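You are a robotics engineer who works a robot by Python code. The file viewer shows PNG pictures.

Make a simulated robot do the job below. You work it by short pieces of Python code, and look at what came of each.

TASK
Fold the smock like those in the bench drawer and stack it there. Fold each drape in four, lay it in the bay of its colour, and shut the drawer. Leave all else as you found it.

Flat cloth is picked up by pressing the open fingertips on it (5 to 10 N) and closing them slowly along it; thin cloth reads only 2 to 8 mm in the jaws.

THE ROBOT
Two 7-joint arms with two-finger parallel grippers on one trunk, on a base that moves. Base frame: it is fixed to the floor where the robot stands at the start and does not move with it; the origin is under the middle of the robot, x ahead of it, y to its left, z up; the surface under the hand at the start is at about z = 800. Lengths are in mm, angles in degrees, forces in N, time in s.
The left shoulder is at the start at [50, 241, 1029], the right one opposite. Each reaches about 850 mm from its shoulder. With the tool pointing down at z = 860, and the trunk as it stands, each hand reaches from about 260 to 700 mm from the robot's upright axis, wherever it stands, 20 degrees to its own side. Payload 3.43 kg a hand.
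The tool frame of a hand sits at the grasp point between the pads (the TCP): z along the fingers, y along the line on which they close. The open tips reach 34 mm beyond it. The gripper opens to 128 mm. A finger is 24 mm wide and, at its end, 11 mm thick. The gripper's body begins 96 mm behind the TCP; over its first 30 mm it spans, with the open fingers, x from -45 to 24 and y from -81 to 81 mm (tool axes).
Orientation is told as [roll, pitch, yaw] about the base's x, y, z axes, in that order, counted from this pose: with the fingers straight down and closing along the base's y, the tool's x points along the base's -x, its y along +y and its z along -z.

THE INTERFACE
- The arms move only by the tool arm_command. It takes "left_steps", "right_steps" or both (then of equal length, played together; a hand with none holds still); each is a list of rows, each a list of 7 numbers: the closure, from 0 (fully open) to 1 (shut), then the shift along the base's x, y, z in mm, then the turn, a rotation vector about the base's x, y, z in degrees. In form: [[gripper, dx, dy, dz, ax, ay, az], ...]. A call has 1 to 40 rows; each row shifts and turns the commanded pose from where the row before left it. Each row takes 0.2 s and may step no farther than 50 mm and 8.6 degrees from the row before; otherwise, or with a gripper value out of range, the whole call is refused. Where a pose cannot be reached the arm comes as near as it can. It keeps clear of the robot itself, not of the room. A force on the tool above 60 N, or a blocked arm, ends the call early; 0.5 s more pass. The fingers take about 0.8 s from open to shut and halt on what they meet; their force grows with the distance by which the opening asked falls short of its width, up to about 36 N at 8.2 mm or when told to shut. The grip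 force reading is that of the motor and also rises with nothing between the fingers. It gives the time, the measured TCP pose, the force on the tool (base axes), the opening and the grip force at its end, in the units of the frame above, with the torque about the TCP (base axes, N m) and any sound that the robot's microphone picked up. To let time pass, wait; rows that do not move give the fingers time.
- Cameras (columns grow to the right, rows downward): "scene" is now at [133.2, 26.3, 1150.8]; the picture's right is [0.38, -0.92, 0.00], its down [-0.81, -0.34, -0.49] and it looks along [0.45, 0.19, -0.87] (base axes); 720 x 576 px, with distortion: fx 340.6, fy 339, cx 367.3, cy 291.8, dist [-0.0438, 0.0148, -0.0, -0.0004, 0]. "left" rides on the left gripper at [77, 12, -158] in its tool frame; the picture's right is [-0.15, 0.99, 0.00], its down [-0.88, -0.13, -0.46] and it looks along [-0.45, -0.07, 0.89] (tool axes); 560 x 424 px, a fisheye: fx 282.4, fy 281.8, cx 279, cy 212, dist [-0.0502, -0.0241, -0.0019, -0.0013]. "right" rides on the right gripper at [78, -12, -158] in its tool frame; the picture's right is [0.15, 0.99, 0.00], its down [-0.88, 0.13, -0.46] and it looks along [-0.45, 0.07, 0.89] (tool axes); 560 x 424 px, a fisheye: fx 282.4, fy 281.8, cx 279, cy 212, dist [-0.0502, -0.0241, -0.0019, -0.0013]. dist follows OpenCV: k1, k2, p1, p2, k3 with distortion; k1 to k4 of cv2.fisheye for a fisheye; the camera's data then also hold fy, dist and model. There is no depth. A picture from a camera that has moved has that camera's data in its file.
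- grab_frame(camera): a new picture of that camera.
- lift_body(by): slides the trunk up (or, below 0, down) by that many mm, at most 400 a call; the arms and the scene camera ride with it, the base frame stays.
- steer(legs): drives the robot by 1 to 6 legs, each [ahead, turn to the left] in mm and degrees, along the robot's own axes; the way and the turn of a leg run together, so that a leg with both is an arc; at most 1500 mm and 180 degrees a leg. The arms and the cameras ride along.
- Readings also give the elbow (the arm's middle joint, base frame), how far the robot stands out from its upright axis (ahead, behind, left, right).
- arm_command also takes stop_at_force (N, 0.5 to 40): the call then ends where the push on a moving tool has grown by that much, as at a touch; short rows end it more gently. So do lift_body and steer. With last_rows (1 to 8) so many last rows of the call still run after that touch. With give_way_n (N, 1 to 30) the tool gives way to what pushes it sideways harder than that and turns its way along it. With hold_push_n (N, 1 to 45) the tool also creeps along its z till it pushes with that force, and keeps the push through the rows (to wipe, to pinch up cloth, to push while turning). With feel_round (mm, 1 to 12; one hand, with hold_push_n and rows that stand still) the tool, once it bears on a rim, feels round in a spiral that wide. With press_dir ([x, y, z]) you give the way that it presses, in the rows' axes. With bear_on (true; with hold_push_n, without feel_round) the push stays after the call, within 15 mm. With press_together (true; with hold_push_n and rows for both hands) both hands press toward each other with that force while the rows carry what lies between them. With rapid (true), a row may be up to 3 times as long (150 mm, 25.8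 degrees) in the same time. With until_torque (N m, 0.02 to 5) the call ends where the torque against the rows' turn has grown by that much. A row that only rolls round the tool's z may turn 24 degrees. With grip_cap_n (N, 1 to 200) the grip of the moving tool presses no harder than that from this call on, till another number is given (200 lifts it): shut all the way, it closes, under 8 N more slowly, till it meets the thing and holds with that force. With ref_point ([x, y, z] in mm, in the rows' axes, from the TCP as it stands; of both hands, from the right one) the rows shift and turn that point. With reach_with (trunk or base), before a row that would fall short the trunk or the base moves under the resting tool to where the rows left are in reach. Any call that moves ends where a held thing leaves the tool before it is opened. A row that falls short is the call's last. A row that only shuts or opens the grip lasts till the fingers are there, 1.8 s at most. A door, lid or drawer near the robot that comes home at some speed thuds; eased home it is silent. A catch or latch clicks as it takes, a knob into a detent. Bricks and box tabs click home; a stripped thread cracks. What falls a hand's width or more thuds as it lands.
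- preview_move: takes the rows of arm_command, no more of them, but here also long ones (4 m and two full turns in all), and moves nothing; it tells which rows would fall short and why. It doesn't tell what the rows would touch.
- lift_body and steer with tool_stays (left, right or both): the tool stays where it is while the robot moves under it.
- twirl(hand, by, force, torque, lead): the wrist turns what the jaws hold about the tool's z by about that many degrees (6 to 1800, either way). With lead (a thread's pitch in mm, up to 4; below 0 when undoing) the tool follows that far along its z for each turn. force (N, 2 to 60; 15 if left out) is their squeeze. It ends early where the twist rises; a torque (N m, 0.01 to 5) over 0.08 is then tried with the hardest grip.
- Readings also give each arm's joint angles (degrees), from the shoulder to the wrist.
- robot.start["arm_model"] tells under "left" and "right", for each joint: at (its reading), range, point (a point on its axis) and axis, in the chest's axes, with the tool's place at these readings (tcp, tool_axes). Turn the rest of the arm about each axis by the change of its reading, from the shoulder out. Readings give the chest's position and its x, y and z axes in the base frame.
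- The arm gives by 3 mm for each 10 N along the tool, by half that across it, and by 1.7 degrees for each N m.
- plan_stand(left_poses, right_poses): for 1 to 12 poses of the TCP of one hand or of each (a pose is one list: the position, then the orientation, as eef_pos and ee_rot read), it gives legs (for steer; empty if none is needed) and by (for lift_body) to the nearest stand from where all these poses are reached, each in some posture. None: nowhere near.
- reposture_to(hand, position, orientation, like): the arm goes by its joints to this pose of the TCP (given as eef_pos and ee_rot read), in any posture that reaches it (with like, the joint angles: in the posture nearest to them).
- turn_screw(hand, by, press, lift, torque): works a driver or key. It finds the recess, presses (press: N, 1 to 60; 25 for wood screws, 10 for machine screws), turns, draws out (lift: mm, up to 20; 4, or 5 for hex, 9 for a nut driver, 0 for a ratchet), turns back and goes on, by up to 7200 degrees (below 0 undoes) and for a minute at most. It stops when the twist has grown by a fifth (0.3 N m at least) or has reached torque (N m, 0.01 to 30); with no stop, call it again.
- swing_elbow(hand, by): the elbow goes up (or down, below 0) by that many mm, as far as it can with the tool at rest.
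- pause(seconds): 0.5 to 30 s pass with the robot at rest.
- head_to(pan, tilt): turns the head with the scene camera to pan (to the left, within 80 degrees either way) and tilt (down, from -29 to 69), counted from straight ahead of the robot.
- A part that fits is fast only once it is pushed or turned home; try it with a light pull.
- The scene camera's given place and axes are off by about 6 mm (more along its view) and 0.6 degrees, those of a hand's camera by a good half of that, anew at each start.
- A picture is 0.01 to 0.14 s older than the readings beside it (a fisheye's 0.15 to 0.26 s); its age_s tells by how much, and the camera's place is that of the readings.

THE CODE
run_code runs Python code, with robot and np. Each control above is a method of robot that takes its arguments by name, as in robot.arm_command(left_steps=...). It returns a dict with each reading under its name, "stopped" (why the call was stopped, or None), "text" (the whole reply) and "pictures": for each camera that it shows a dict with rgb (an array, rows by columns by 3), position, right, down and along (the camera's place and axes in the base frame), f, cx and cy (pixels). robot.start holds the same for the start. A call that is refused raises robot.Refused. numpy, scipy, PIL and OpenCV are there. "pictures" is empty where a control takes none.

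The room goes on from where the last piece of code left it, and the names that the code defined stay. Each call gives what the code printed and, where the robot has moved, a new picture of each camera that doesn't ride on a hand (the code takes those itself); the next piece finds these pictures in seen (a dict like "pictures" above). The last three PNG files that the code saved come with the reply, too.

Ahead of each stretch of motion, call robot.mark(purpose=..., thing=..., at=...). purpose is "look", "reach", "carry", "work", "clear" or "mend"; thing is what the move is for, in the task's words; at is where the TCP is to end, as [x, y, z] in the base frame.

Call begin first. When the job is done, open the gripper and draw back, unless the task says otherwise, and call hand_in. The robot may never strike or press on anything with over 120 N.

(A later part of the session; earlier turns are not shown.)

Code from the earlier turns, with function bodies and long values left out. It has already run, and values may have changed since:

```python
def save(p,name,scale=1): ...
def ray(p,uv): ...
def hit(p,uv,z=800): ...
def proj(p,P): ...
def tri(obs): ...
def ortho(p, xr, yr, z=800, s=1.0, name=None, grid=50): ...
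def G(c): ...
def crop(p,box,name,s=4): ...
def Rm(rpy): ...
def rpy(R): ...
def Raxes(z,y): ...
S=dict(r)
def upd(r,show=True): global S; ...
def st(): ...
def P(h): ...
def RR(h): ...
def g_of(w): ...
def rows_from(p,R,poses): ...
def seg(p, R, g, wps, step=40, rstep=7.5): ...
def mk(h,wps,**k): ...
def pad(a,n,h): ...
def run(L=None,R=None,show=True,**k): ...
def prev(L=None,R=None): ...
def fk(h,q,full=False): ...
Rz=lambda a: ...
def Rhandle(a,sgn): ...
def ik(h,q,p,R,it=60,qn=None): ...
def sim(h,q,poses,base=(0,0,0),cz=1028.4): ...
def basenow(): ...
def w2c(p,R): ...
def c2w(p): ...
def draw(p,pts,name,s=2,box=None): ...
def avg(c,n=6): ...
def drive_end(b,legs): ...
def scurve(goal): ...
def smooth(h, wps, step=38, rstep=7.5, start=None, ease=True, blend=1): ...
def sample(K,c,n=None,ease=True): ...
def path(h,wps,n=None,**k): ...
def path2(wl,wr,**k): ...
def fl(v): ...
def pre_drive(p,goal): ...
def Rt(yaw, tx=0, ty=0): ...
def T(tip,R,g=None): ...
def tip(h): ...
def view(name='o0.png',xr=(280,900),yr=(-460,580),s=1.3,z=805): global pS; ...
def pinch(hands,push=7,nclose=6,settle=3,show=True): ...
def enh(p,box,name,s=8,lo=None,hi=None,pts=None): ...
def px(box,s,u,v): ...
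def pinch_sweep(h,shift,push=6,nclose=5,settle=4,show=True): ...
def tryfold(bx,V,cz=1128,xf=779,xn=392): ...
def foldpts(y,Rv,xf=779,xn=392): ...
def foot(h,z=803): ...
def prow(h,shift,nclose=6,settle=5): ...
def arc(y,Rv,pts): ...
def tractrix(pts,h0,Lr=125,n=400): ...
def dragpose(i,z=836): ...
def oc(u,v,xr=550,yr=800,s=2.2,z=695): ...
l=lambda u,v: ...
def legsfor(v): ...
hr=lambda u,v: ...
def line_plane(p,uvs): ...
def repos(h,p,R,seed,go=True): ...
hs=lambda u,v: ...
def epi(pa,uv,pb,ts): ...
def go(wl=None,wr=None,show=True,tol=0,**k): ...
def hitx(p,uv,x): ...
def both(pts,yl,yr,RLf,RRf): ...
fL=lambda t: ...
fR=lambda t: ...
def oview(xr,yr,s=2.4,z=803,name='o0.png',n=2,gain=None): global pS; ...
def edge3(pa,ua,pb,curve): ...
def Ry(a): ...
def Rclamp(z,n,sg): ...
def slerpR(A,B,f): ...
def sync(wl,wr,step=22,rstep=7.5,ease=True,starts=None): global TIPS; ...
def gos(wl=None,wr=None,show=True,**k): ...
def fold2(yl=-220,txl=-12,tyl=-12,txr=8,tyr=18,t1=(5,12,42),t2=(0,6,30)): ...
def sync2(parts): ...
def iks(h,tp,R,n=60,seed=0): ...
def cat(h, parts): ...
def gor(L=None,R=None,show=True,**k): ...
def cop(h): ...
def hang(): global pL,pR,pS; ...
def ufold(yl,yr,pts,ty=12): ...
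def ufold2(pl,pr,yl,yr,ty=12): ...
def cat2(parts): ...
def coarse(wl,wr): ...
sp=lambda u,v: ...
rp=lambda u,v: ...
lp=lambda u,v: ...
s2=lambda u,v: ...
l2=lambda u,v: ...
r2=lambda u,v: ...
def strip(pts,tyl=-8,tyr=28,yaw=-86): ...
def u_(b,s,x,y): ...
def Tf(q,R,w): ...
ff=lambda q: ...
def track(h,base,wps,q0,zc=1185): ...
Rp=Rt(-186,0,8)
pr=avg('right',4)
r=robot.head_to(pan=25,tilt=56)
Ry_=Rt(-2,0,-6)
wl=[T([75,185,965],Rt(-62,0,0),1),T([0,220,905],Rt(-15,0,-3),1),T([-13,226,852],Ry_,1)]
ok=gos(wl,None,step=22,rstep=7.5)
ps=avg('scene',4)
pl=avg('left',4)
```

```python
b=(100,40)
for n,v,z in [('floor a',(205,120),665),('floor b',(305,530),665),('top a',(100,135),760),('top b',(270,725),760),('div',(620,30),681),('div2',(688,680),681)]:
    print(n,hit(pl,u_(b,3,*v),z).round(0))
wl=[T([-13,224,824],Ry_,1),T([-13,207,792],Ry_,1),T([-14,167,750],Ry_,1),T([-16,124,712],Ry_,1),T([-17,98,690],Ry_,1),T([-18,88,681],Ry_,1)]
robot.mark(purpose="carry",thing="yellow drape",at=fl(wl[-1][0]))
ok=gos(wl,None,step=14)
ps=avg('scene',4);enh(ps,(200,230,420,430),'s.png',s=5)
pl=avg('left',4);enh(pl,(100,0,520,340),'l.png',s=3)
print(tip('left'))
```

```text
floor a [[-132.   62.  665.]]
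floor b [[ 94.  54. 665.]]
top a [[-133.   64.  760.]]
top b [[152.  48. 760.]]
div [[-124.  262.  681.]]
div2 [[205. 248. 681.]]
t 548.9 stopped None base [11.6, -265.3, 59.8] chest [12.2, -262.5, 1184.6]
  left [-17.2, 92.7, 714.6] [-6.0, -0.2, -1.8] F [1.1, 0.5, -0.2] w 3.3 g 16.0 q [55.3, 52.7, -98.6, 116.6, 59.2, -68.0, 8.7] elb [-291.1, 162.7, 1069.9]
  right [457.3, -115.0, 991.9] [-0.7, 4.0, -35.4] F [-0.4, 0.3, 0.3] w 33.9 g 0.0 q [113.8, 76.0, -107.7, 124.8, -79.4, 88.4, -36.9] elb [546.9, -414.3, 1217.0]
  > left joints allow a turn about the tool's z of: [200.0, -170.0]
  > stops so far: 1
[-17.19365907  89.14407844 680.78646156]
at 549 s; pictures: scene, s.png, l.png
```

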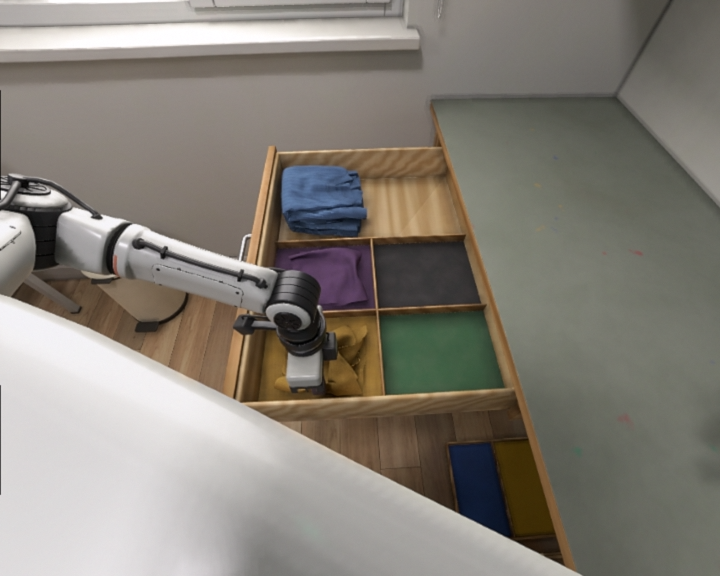

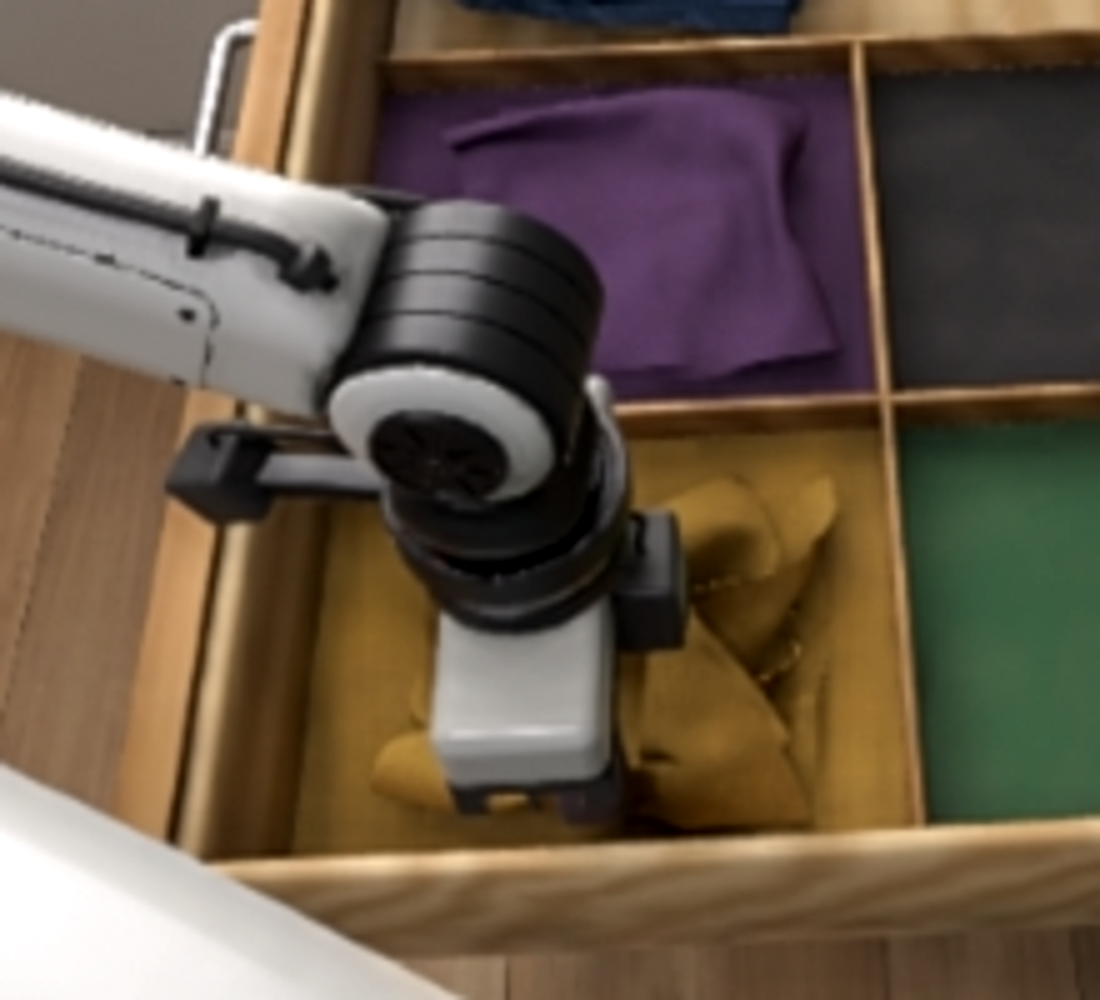

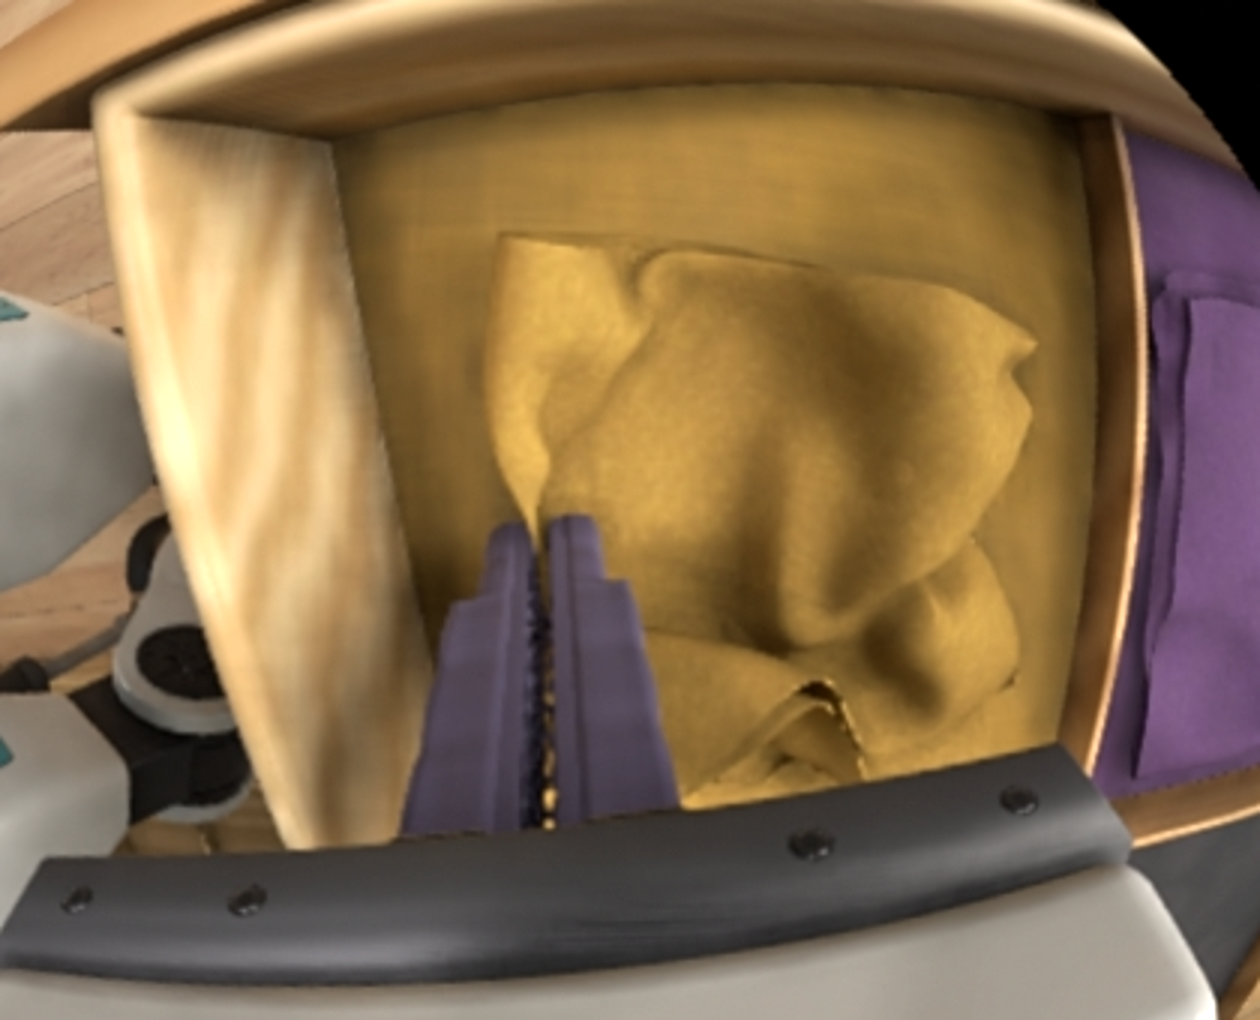

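```python
Ry2=Rt(-2,0,-3)
wl=[T([-17,110,730],Ry_,1),T([-15,140,800],Ry2,1),T([-14,135,862],Ry2,1)]
robot.mark(purpose="mend",thing="yellow drape",at=fl(wl[-1][0]))
ok=gos(wl,None,step=18)
ps=avg('scene',4);enh(ps,(200,230,420,430),'s.png',s=5)
pl=avg('left',4);enh(pl,(100,40,460,340),'l.png',s=3)
print(tip('left'))
```

```text
t 551.8 stopped None base [11.6, -265.3, 59.8] chest [12.2, -262.6, 1184.4]
  left [-15.5, 138.6, 897.3] [-2.7, -0.3, -2.0] F [0.7, -0.3, -0.7] w 3.3 g 16.8 q [75.8, 60.8, -85.5, 129.3, 82.4, -87.7, 6.5] elb [-316.6, 175.7, 1148.4]
  right [457.2, -115.0, 991.9] [-0.7, 4.0, -35.4] F [-0.2, 0.1, 0.0] w 33.9 g 0.0 q [113.8, 76.0, -107.7, 124.8, -79.4, 88.5, -36.9] elb [546.9, -414.3, 1217.0]
  > left joints allow a turn about the tool's z of: [180.0, -160.0]
  > stops so far: 1
[-15.37817889 136.99315033 863.3382098 ]
at 553 s; pictures: scene, s.png, l.png
```

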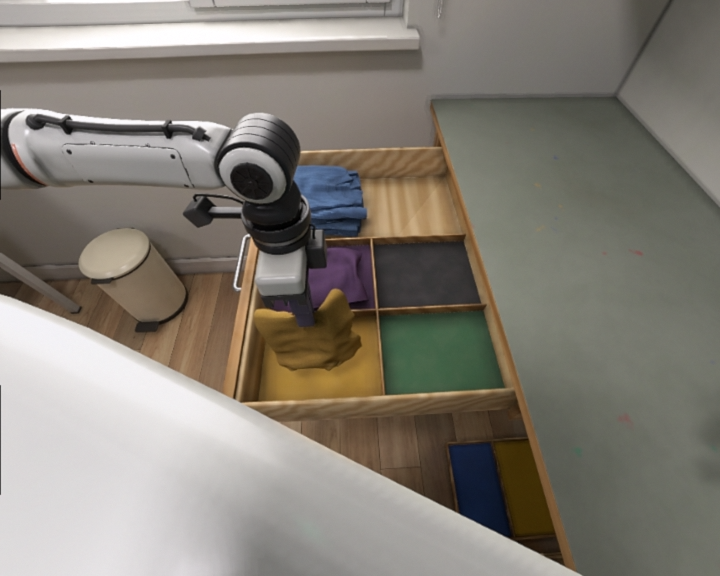

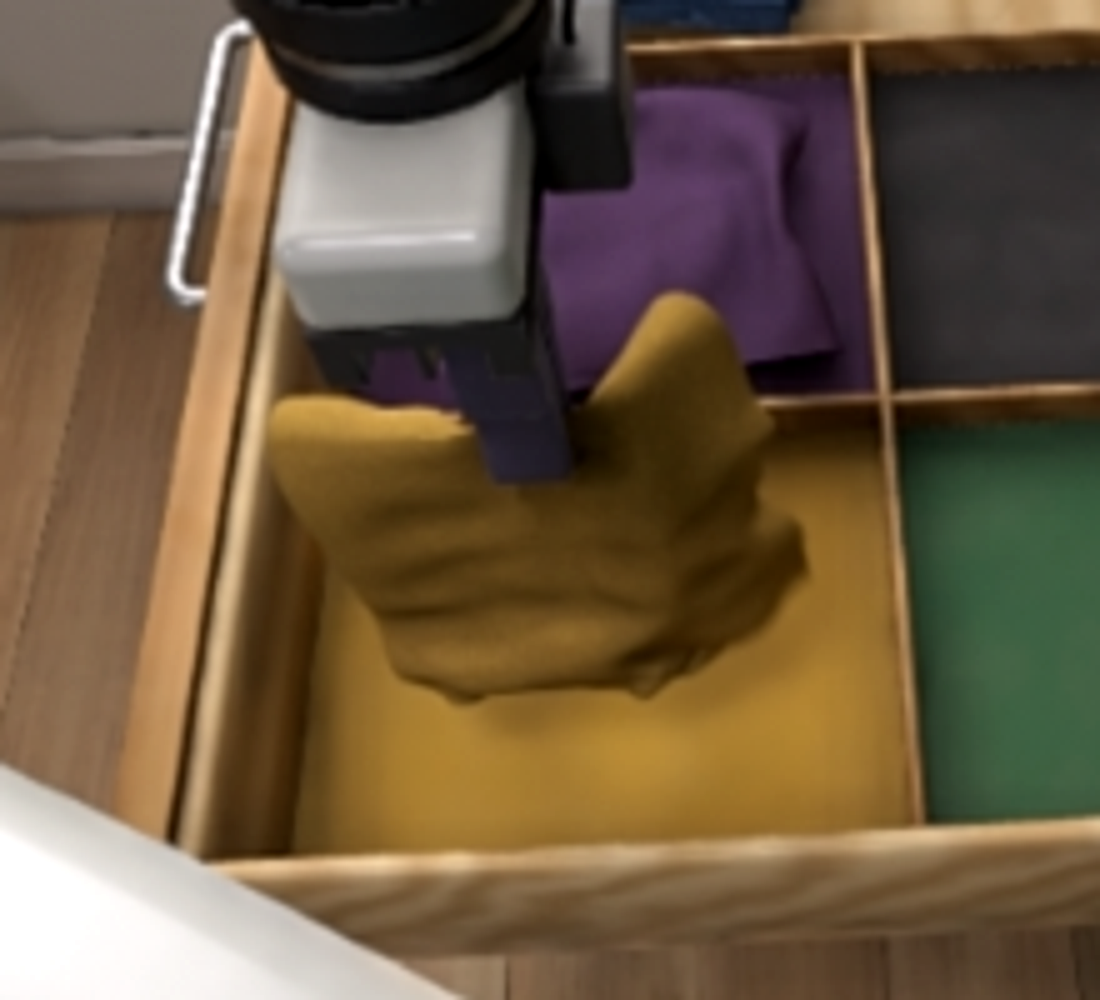

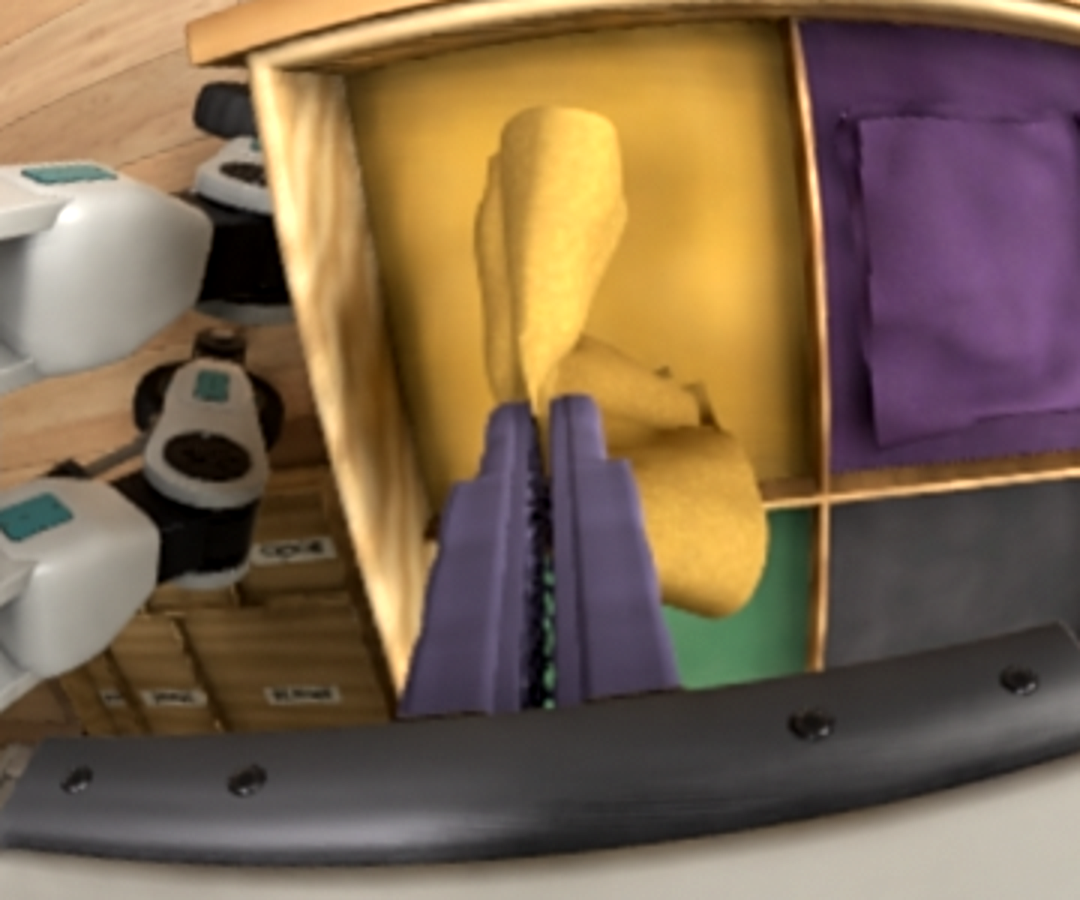

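```python
bL=(100,40);bS=(200,230)
curveL=[u_(bL,3,*v) for v in [(640,440),(700,428),(745,455),(768,520),(760,585),(725,615),(665,605)]]
for v in [(590,395),(630,335),(680,293),(725,325),(770,420),(805,565)]:
    print(v,edge3(ps,u_(bS,5,*v),pl,curveL))
Rw=Rt(-140,-26,6)
wr=[T([300,40,965],Rt(-85,-10,6),g_of(44)),T([150,150,925],Rt(-132,-24,6),g_of(52)),T([95,175,895],Rw,g_of(54))]
L,R_=sync(None,wr,step=36);print(robot.preview_move(right_steps=R_)['text'])
```

```text
(590, 395) (array([ -1.6, 167.8, 835.8]), [0.0, 0.0])
(630, 335) (array([ 11.7, 192.4, 832.6]), [0.0, 0.0])
(680, 293) (array([ 30.5, 191.4, 856.8]), [0.0, 0.0])
(725, 325) (array([ 43.9, 196.4, 828.5]), [0.0, 0.0])
(770, 420) (array([ 57.2, 205.8, 746. ]), [0.1, 0.1])
(805, 565) (array([ 67.3, 178.7, 671.2]), [0.1, 0.1])
every row is in reach
at 553 s; pictures: scene
```

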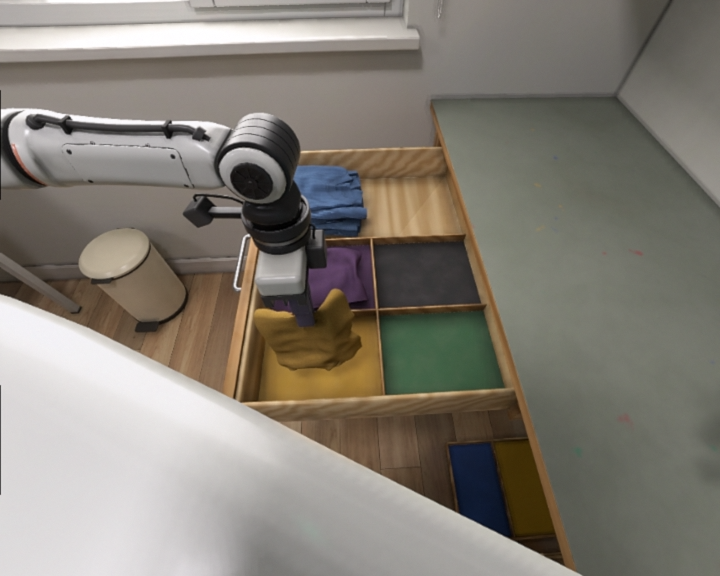

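```python
Rw=Rt(-145,-30,0)
wr=[T([310,40,965],Rt(-85,-10,4),g_of(44)),T([170,160,915],Rt(-135,-26,2),g_of(52)),T([105,195,880],Rw,g_of(54))]
robot.mark(purpose="mend",thing="yellow drape",at=fl(wr[-1][0]))
ok=gos(None,wr,step=36)
ps=avg('scene',4);enh(ps,(200,230,420,430),'s.png',s=4)
pr=avg('right',6);enh(pr,(120,20,460,320),'r.png',s=3)
print(tip('right'))
```

```text
t 555.4 stopped stopped in row 4 (right hand): the arm was blocked; the commanded pose is now the measured one base [11.6, -265.3, 59.8] chest [12.3, -262.5, 1184.0]
  left [-15.5, 138.8, 896.8] [-2.7, -0.3, -2.0] F [-0.3, 1.2, -0.5] w 3.3 g 16.5 q [75.9, 60.8, -85.5, 129.2, 82.4, -87.7, 6.5] elb [-316.6, 175.7, 1148.4]
  right [426.8, -76.6, 993.7] [-2.7, 4.6, -46.8] F [-0.1, 0.4, -0.3] w 37.8 g 0.2 q [106.4, 67.2, -100.0, 122.0, -77.8, 87.5, -19.3] elb [551.9, -364.9, 1222.5]
  > right joints allow a turn about the tool's z of: [190.0, -150.0]
  > the right forearm leant on something, up to 20 N
  > stops so far: 2
  > stopped in row 4 (right hand): the arm was blocked; the commanded pose is now the measured one
[423.7679439 -75.7108655 959.8471408]
at 555 s; pictures: scene, s.png, r.png
```

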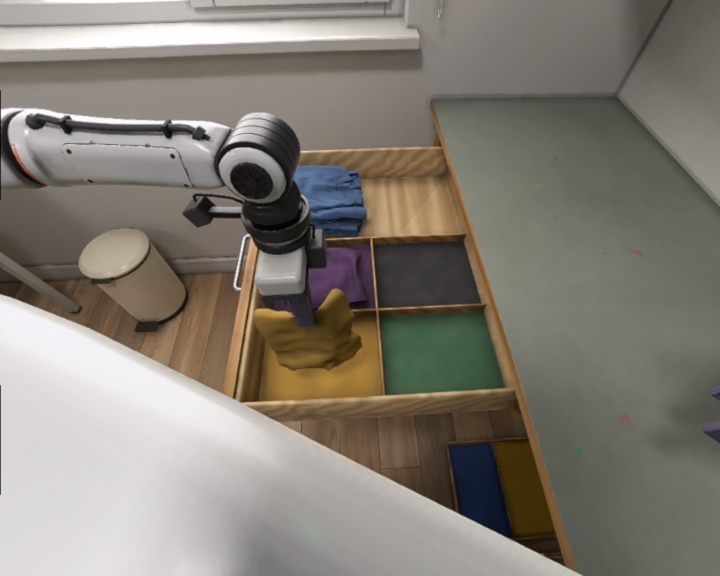

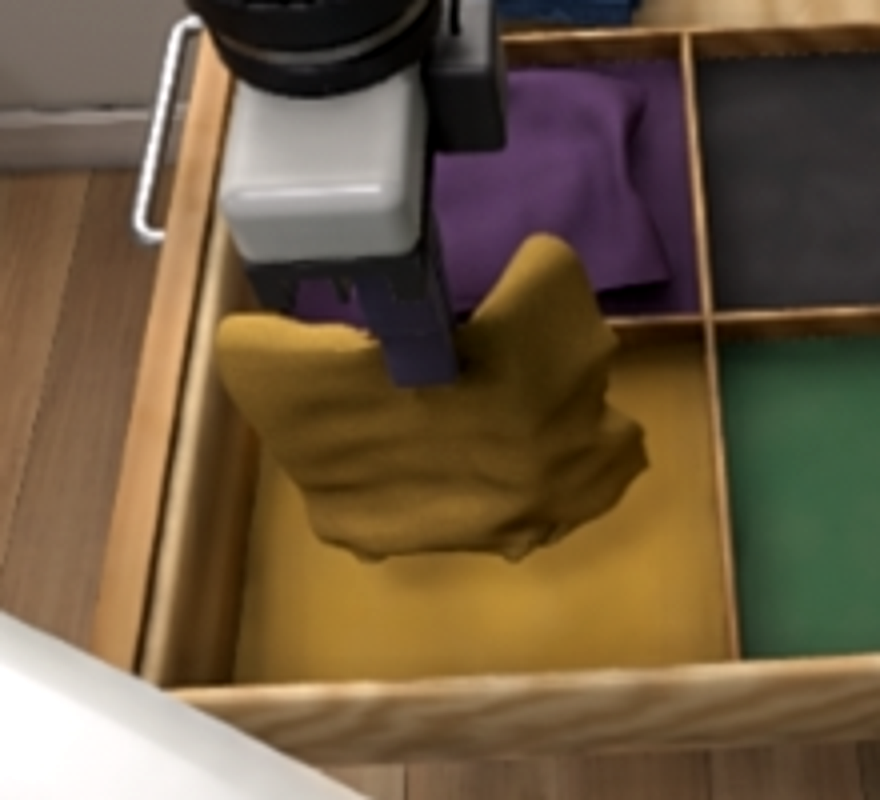

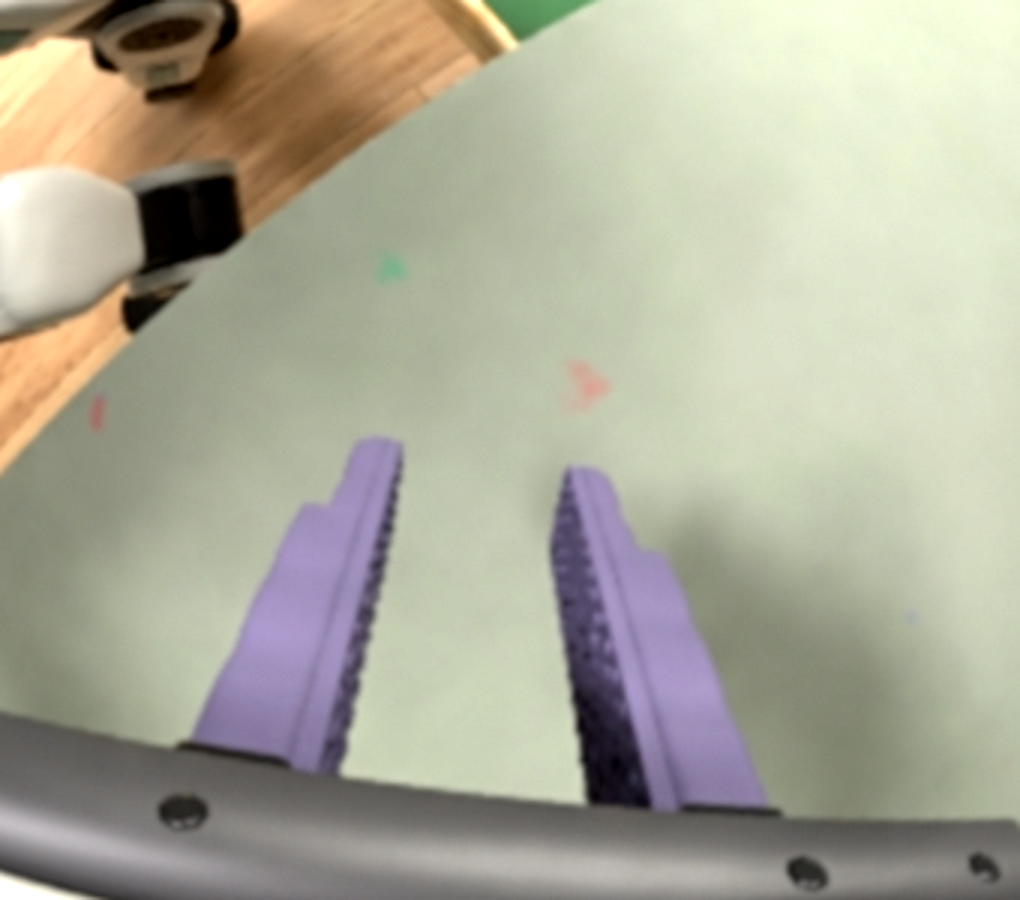

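```python
robot.mark(purpose="mend",thing="right elbow at the wall shelf",at=fl(P('right')))
r=robot.swing_elbow(hand='right',by=-110);upd(r)
print(r['text'][-600:])
```

```text
t 557.2 stopped None base [11.6, -265.3, 59.8] chest [12.3, -262.4, 1184.3]
  left [-15.6, 138.9, 896.8] [-2.7, -0.3, -2.0] F [-0.5, -0.1, -0.4] w 3.3 g 16.8 q [75.8, 60.8, -85.5, 129.2, 82.4, -87.6, 6.4] elb [-316.6, 175.7, 1148.4]
  right [426.9, -76.6, 993.8] [-2.8, 4.7, -46.8] F [-0.5, -0.1, 0.5] w 37.8 g 0.1 q [59.5, 60.3, -44.8, 122.0, -88.9, 109.1, -16.8] elb [546.0, -341.1, 1114.8]
  > stops so far: 2
.6, 175.7, 1148.4]
right_eef_pos: [426.9, -76.6, 993.8]
right_ee_rot: [-2.8, 4.7, -46.8]
right_ft_force: [-0.5, -0.1, 0.5]
right_torque: [-0.01, 0.0, -0.03]
right_width: 37.8
right_grip_force: 0.1
right_joint angles: [59.5, 60.3, -44.8, 122.0, -88.9, 109.1, -16.8]
right_elbow: [546.0, -341.1, 1114.8]
trunk travel left (down, up): [-357.0, 45.0]
robot x, y, heading: [11.6, -265.3, 59.8]
stands out: [442.0, 280.0, 561.0, 576.0]
chest position: [12.3, -262.4, 1184.3]
chest axes: [[0.5034, 0.8641, -0.0001], [-0.8641, 0.5034, 0.0], [0.0001, 0.0001, 1.0]]
head pan, tilt: [25.0, 56.0]
stops so far: 2
at 557 s; pictures: scene
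```

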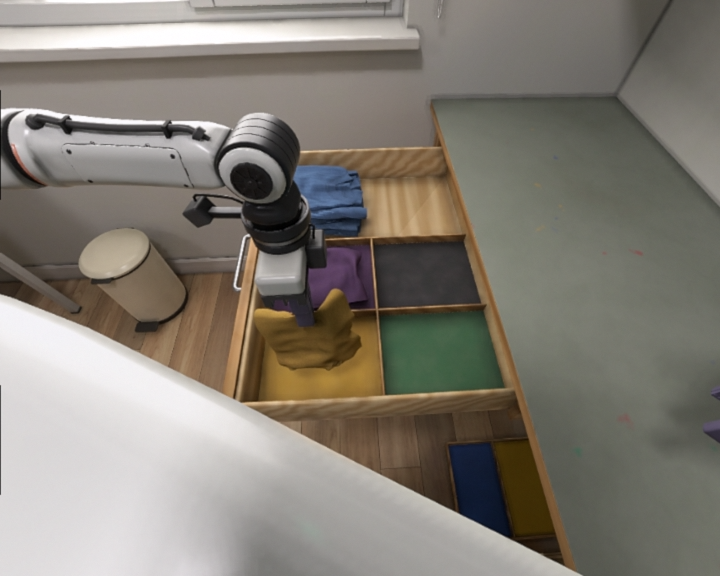

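```python
robot.mark(purpose="mend",thing="yellow drape",at=[130,195,910])
ok=gos(None,[T([370,0,915],Rt(-58,0,6),g_of(42)),T([280,90,900],Rt(-80,-4,6),g_of(46))],step=30)
e=S['right_elbow']
if ok and e[0]<510 and e[2]<1190:
    ok=gos(None,[T([180,165,895],Rt(-128,-22,3),g_of(52)),T([105,195,880],Rw,g_of(54))],step=32)
ps=avg('scene',4);enh(ps,(200,230,420,430),'s.png',s=4)
pr=avg('right',6);enh(pr,(120,20,460,320),'r.png',s=3)
print(tip('right'))
```

```text
t 560.0 stopped None base [11.6, -265.3, 59.8] chest [12.2, -262.6, 1184.4]
  left [-15.8, 138.3, 897.1] [-2.8, -0.2, -2.0] F [0.5, -0.4, -0.6] w 3.3 g 16.3 q [75.8, 60.8, -85.5, 129.2, 82.4, -87.6, 6.4] elb [-316.6, 175.7, 1148.4]
  right [280.9, 82.4, 932.6] [-2.9, 6.9, -80.0] F [-0.2, -0.7, -0.2] w 50.9 g 0.1 q [67.0, 25.0, -66.1, 105.1, -108.6, 100.5, 32.3] elb [480.3, -164.9, 1077.6]
  > right joints allow a turn about the tool's z of: [140.0, -200.0]
  > stops so far: 2
t 563.2 stopped None base [11.6, -265.3, 59.8] chest [12.1, -262.6, 1184.4]
  left [-15.8, 138.3, 897.1] [-2.8, -0.2, -2.0] F [0.2, -0.8, -0.5] w 3.3 g 16.4 q [75.8, 60.8, -85.5, 129.2, 82.4, -87.6, 6.4] elb [-316.6, 175.7, 1148.4]
  right [123.8, 199.8, 910.8] [-17.9, -24.6, -141.3] F [-0.5, 0.1, 0.1] w 58.8 g 0.0 q [64.1, -5.1, -59.1, 61.0, -102.1, 90.1, 82.3] elb [349.7, -76.1, 1060.6]
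  > right joints allow a turn about the tool's z of: [90.0, -250.0]
  > stops so far: 2
[106.75495904 199.53455458 881.38238423]
at 563 s; pictures: scene, s.png, r.png
```

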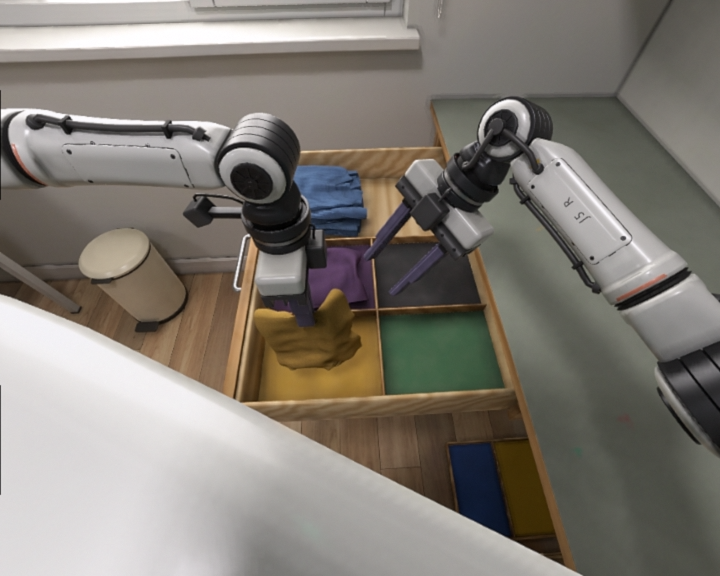

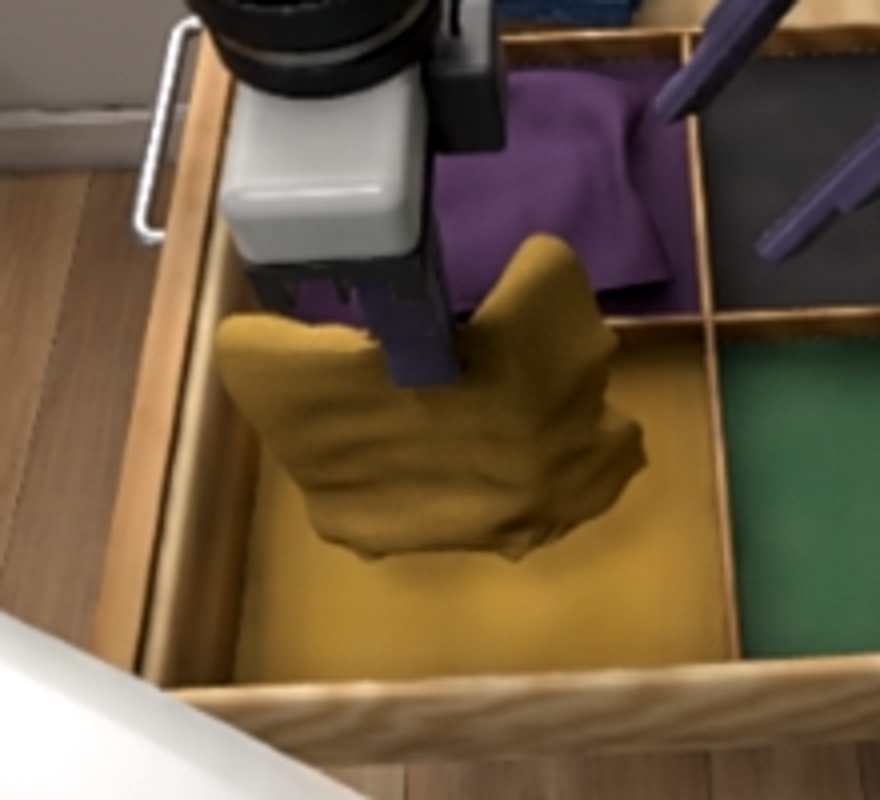

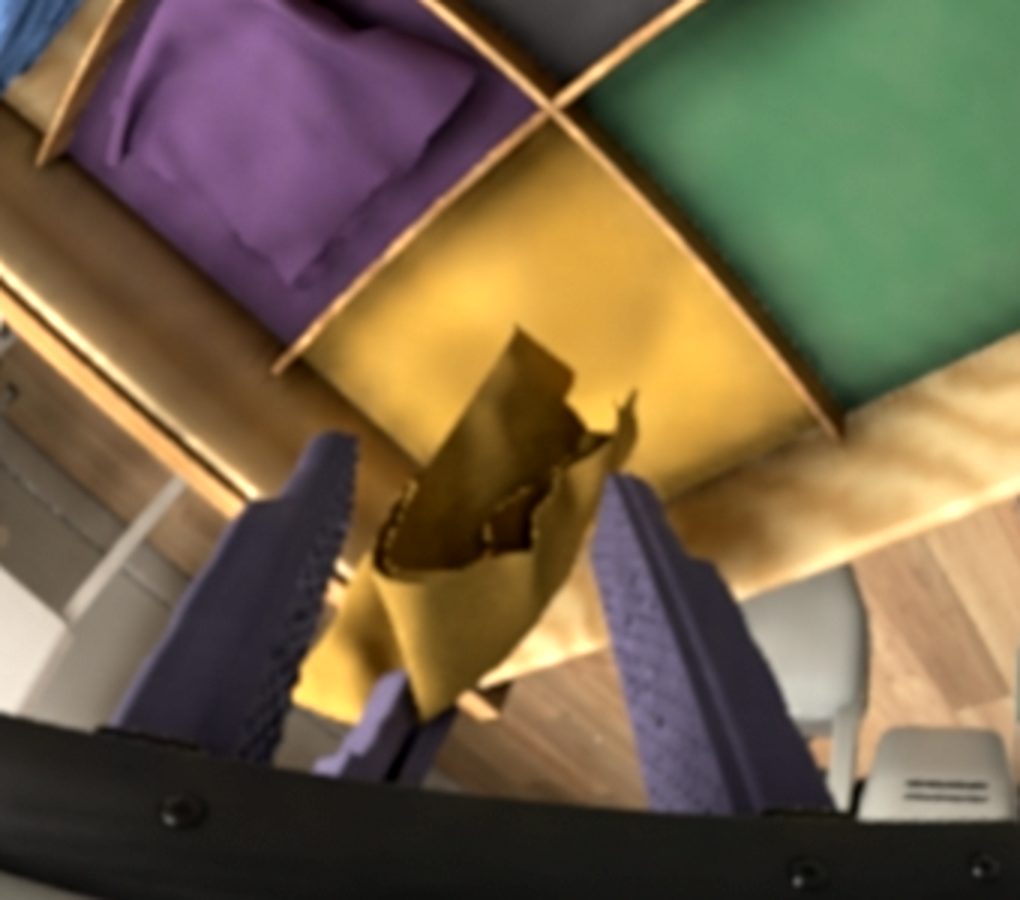

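```python
pr=avg('right',8);ps=avg('scene',6);pl=avg('left',6)
enh(pr,(210,115,345,275),'r.png',s=7,lo=0,hi=200)
enh(pl,(260,120,400,270),'l.png',s=6)
bR=(120,20);bS=(200,230)
curveS=[u_(bS,4,*v) for v in [(470,315),(505,268),(540,236),(565,245),(585,270),(600,315),(618,338),(608,375),(610,405),(640,425),(648,460)]]
for v in [(378,560),(400,576),(450,572),(490,558),(532,548),(545,490),(585,432)]:
    print(v,edge3(pr,u_(bR,3,*v),ps,curveS))
```

```text
(378, 560) (array([ 26.9, 190.8, 856.2]), [0.8, 0.8])
(400, 576) (array([ 34.5, 184.3, 861.9]), [0.0, 0.0])
(450, 572) (array([ 45.8, 173.4, 856.2]), [0.1, 0.1])
(490, 558) (array([ 49.5, 164.5, 844. ]), [0.2, 0.2])
(532, 548) (array([ 56.4, 154.6, 833.9]), [0.1, 0.1])
(545, 490) (array([ 53.7, 157.7, 805.2]), [0.0, 0.0])
(585, 432) (array([ 56.7, 153.1, 767.4]), [0.0, 0.0])
at 563 s; pictures: r.png, l.png
```

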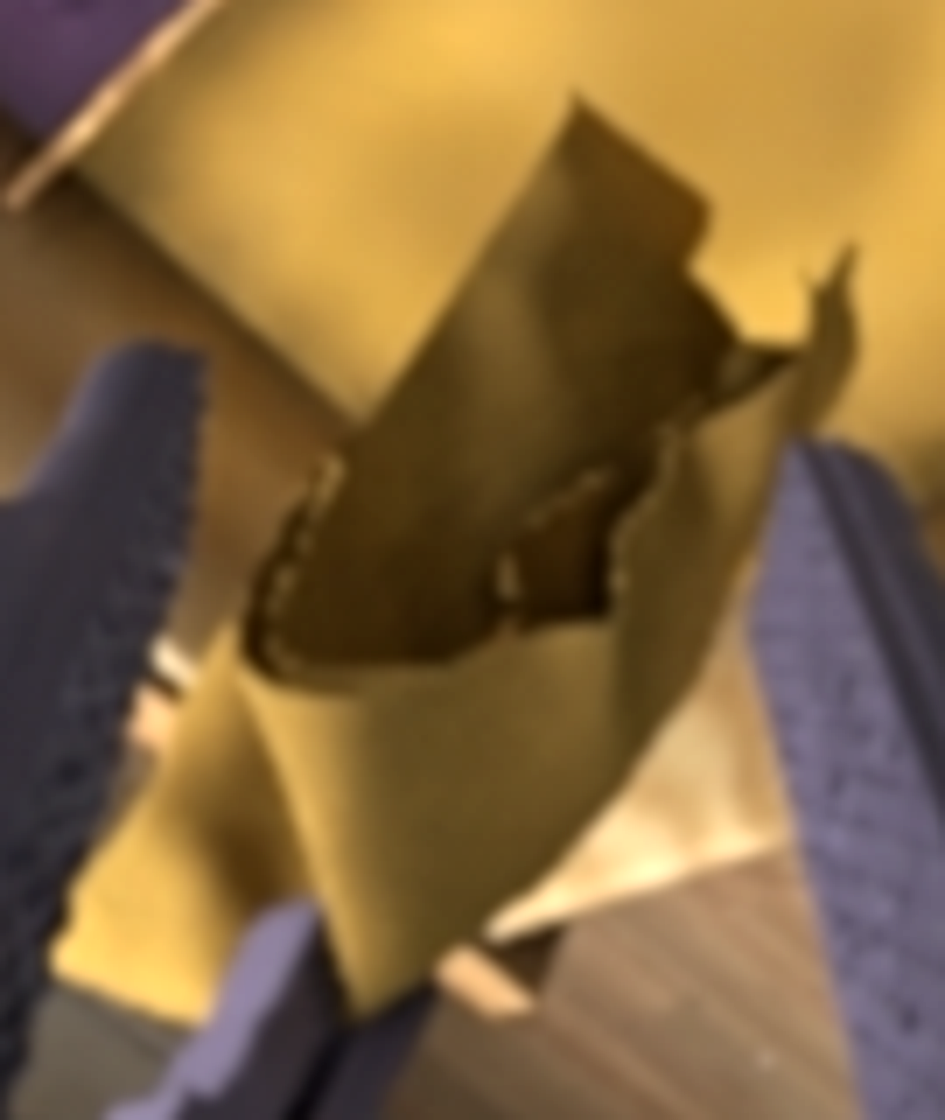

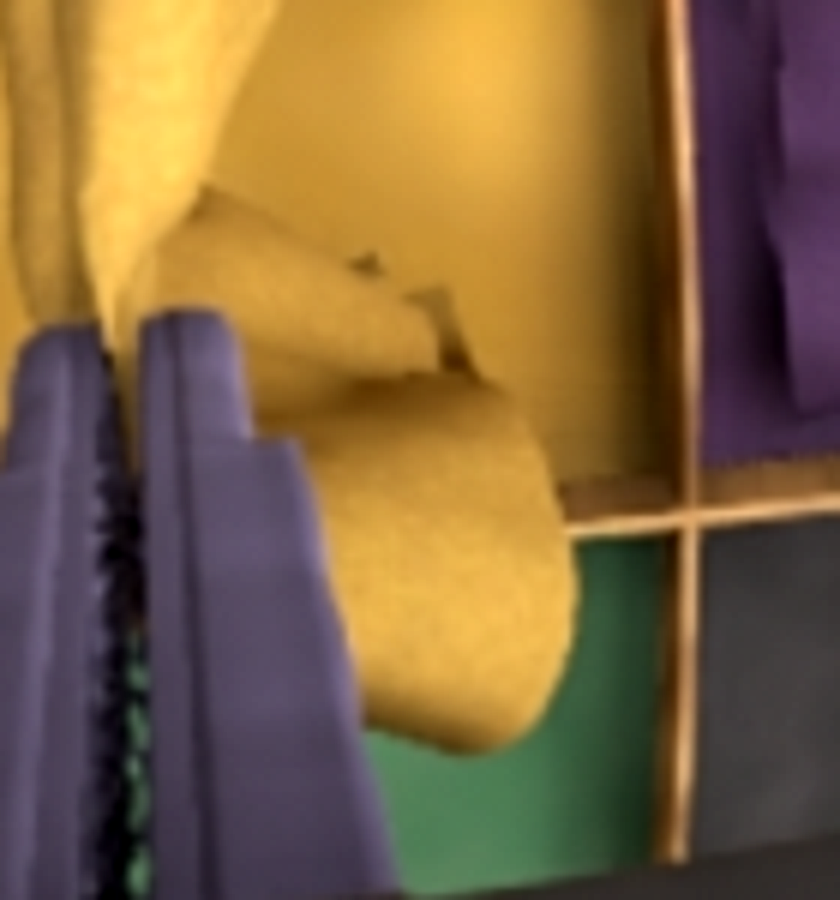

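```python
R1=Rclamp((-.52,-.44,-.73),np.array([.64,-.77,0]),1)
c1=np.array([27,162,839.])
wr=[T(c1-45*R1[:,2],R1,g_of(62)),T(c1,R1,g_of(62))]
robot.mark(purpose="mend",thing="yellow drape",at=fl(wr[-1][0]))
ok=gos(None,wr,step=14)
ps=avg('scene',4);enh(ps,(220,230,420,410),'s.png',s=5)
pr=avg('right',6);enh(pr,(150,60,420,320),'r.png',s=4)
print(tip('right'))
```

```text
NOT RUN 10 right hand would fall short: row 4, 5, 6 (row 4: the arm would meet the robot's body; short by 11.0 mm and 5.0 degrees; no clear posture reaches the last pose from here; it does with the base 200.0 mm ahead and 0.0 to the left; it does with the tool turned by [17.0, 14.0, -20.0] degrees about the base axes; with reach_with the robot looks for a place from which the rows are in reach)
[106.75495904 199.53455458 881.38238423]
at 563 s; pictures: scene, s.png, r.png
```

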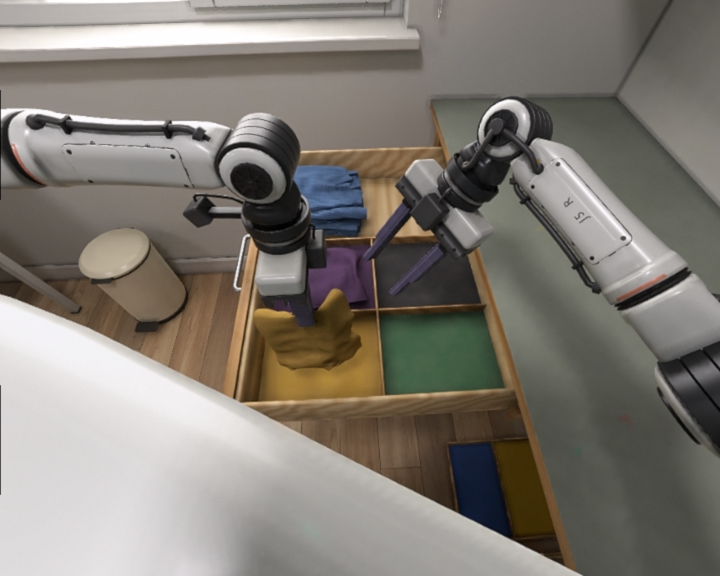

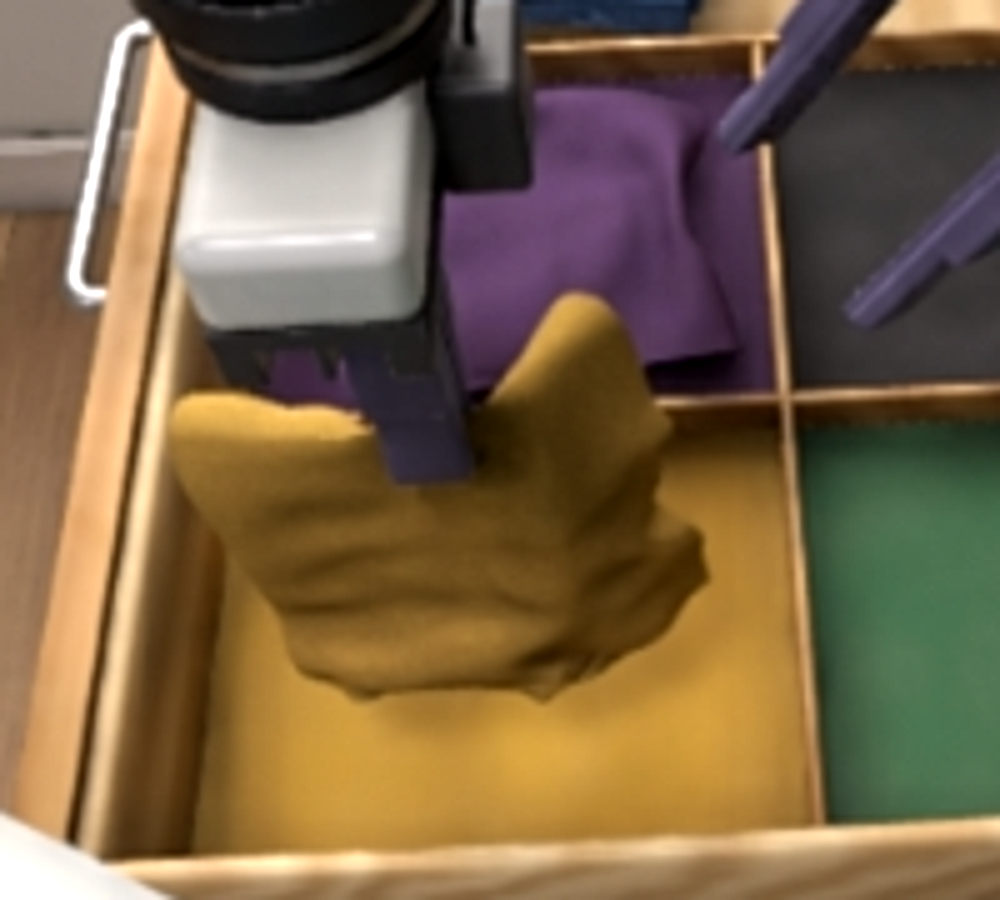

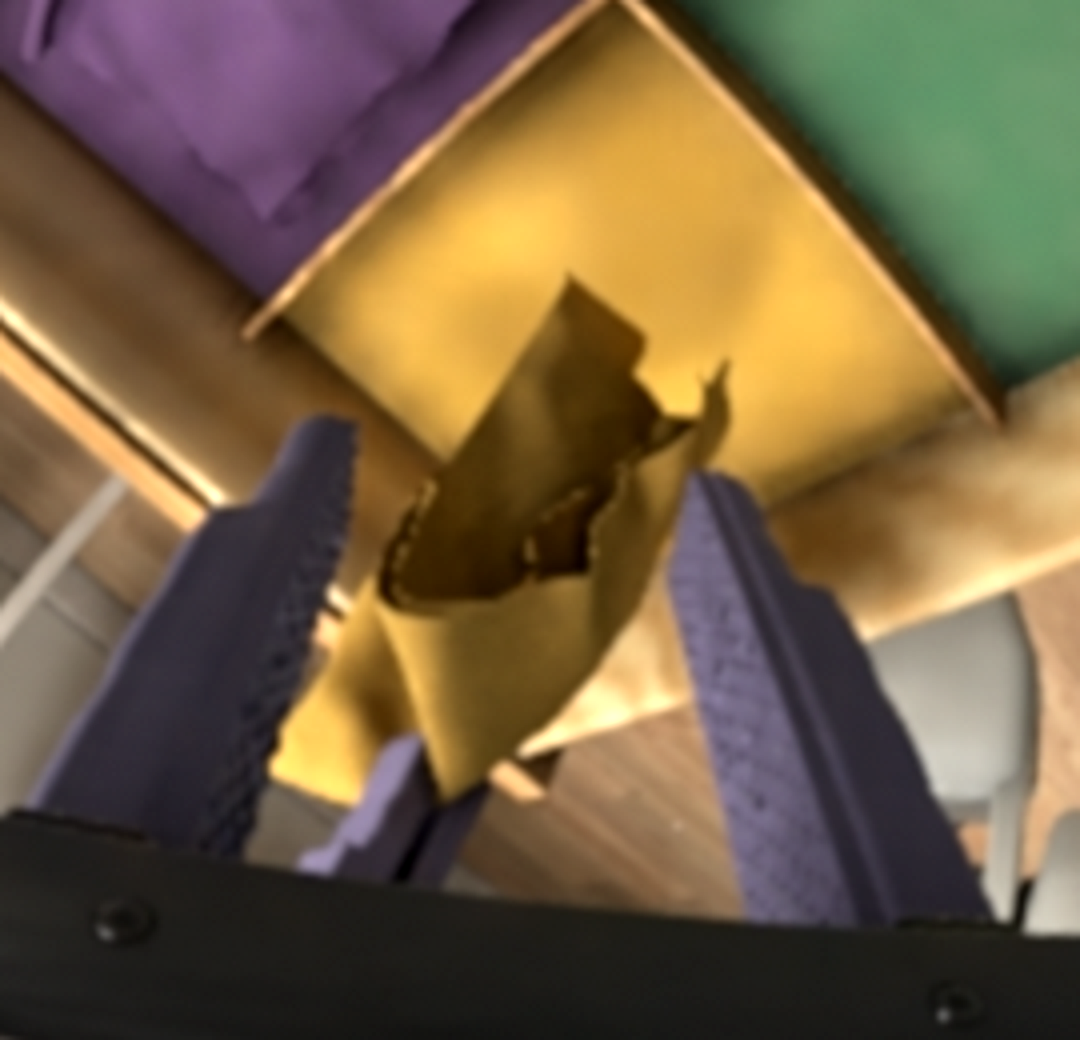

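```python
R1=Rclamp((-.73,-.22,-.65),np.array([.30,-.95,0]),1)
c1=np.array([21,165,840.])
wr=[T(c1-50*R1[:,2]+[14,0,-8],R1,g_of(62)),T(c1,R1,g_of(62))]
robot.mark(purpose="mend",thing="yellow drape",at=fl(wr[-1][0]))
ok=gos(None,wr,step=14)
ps=avg('scene',4);enh(ps,(220,230,420,410),'s.png',s=5)
pr=avg('right',6);enh(pr,(150,60,420,320),'r.png',s=4)
print(tip('right'))
```

```text
t 566.3 stopped None base [11.6, -265.3, 59.8] chest [12.1, -262.5, 1184.0]
  left [-15.9, 138.3, 897.1] [-2.8, -0.1, -2.0] F [0.0, 0.4, -0.1] w 3.3 g 16.9 q [75.8, 60.8, -85.5, 129.2, 82.4, -87.7, 6.5] elb [-316.6, 175.7, 1148.4]
  right [44.3, 171.0, 862.2] [-1.2, -49.4, -161.9] F [-0.5, 0.1, -0.1] w 60.9 g 0.1 q [64.2, -13.5, -74.1, 38.3, -72.5, 83.0, 85.9] elb [302.1, -61.9, 1059.2]
  > right joints allow a turn about the tool's z of: [90.0, -250.0]
  > stops so far: 2
[ 19.54638983 163.65838458 840.07852928]
at 567 s; pictures: scene, s.png, r.png
```

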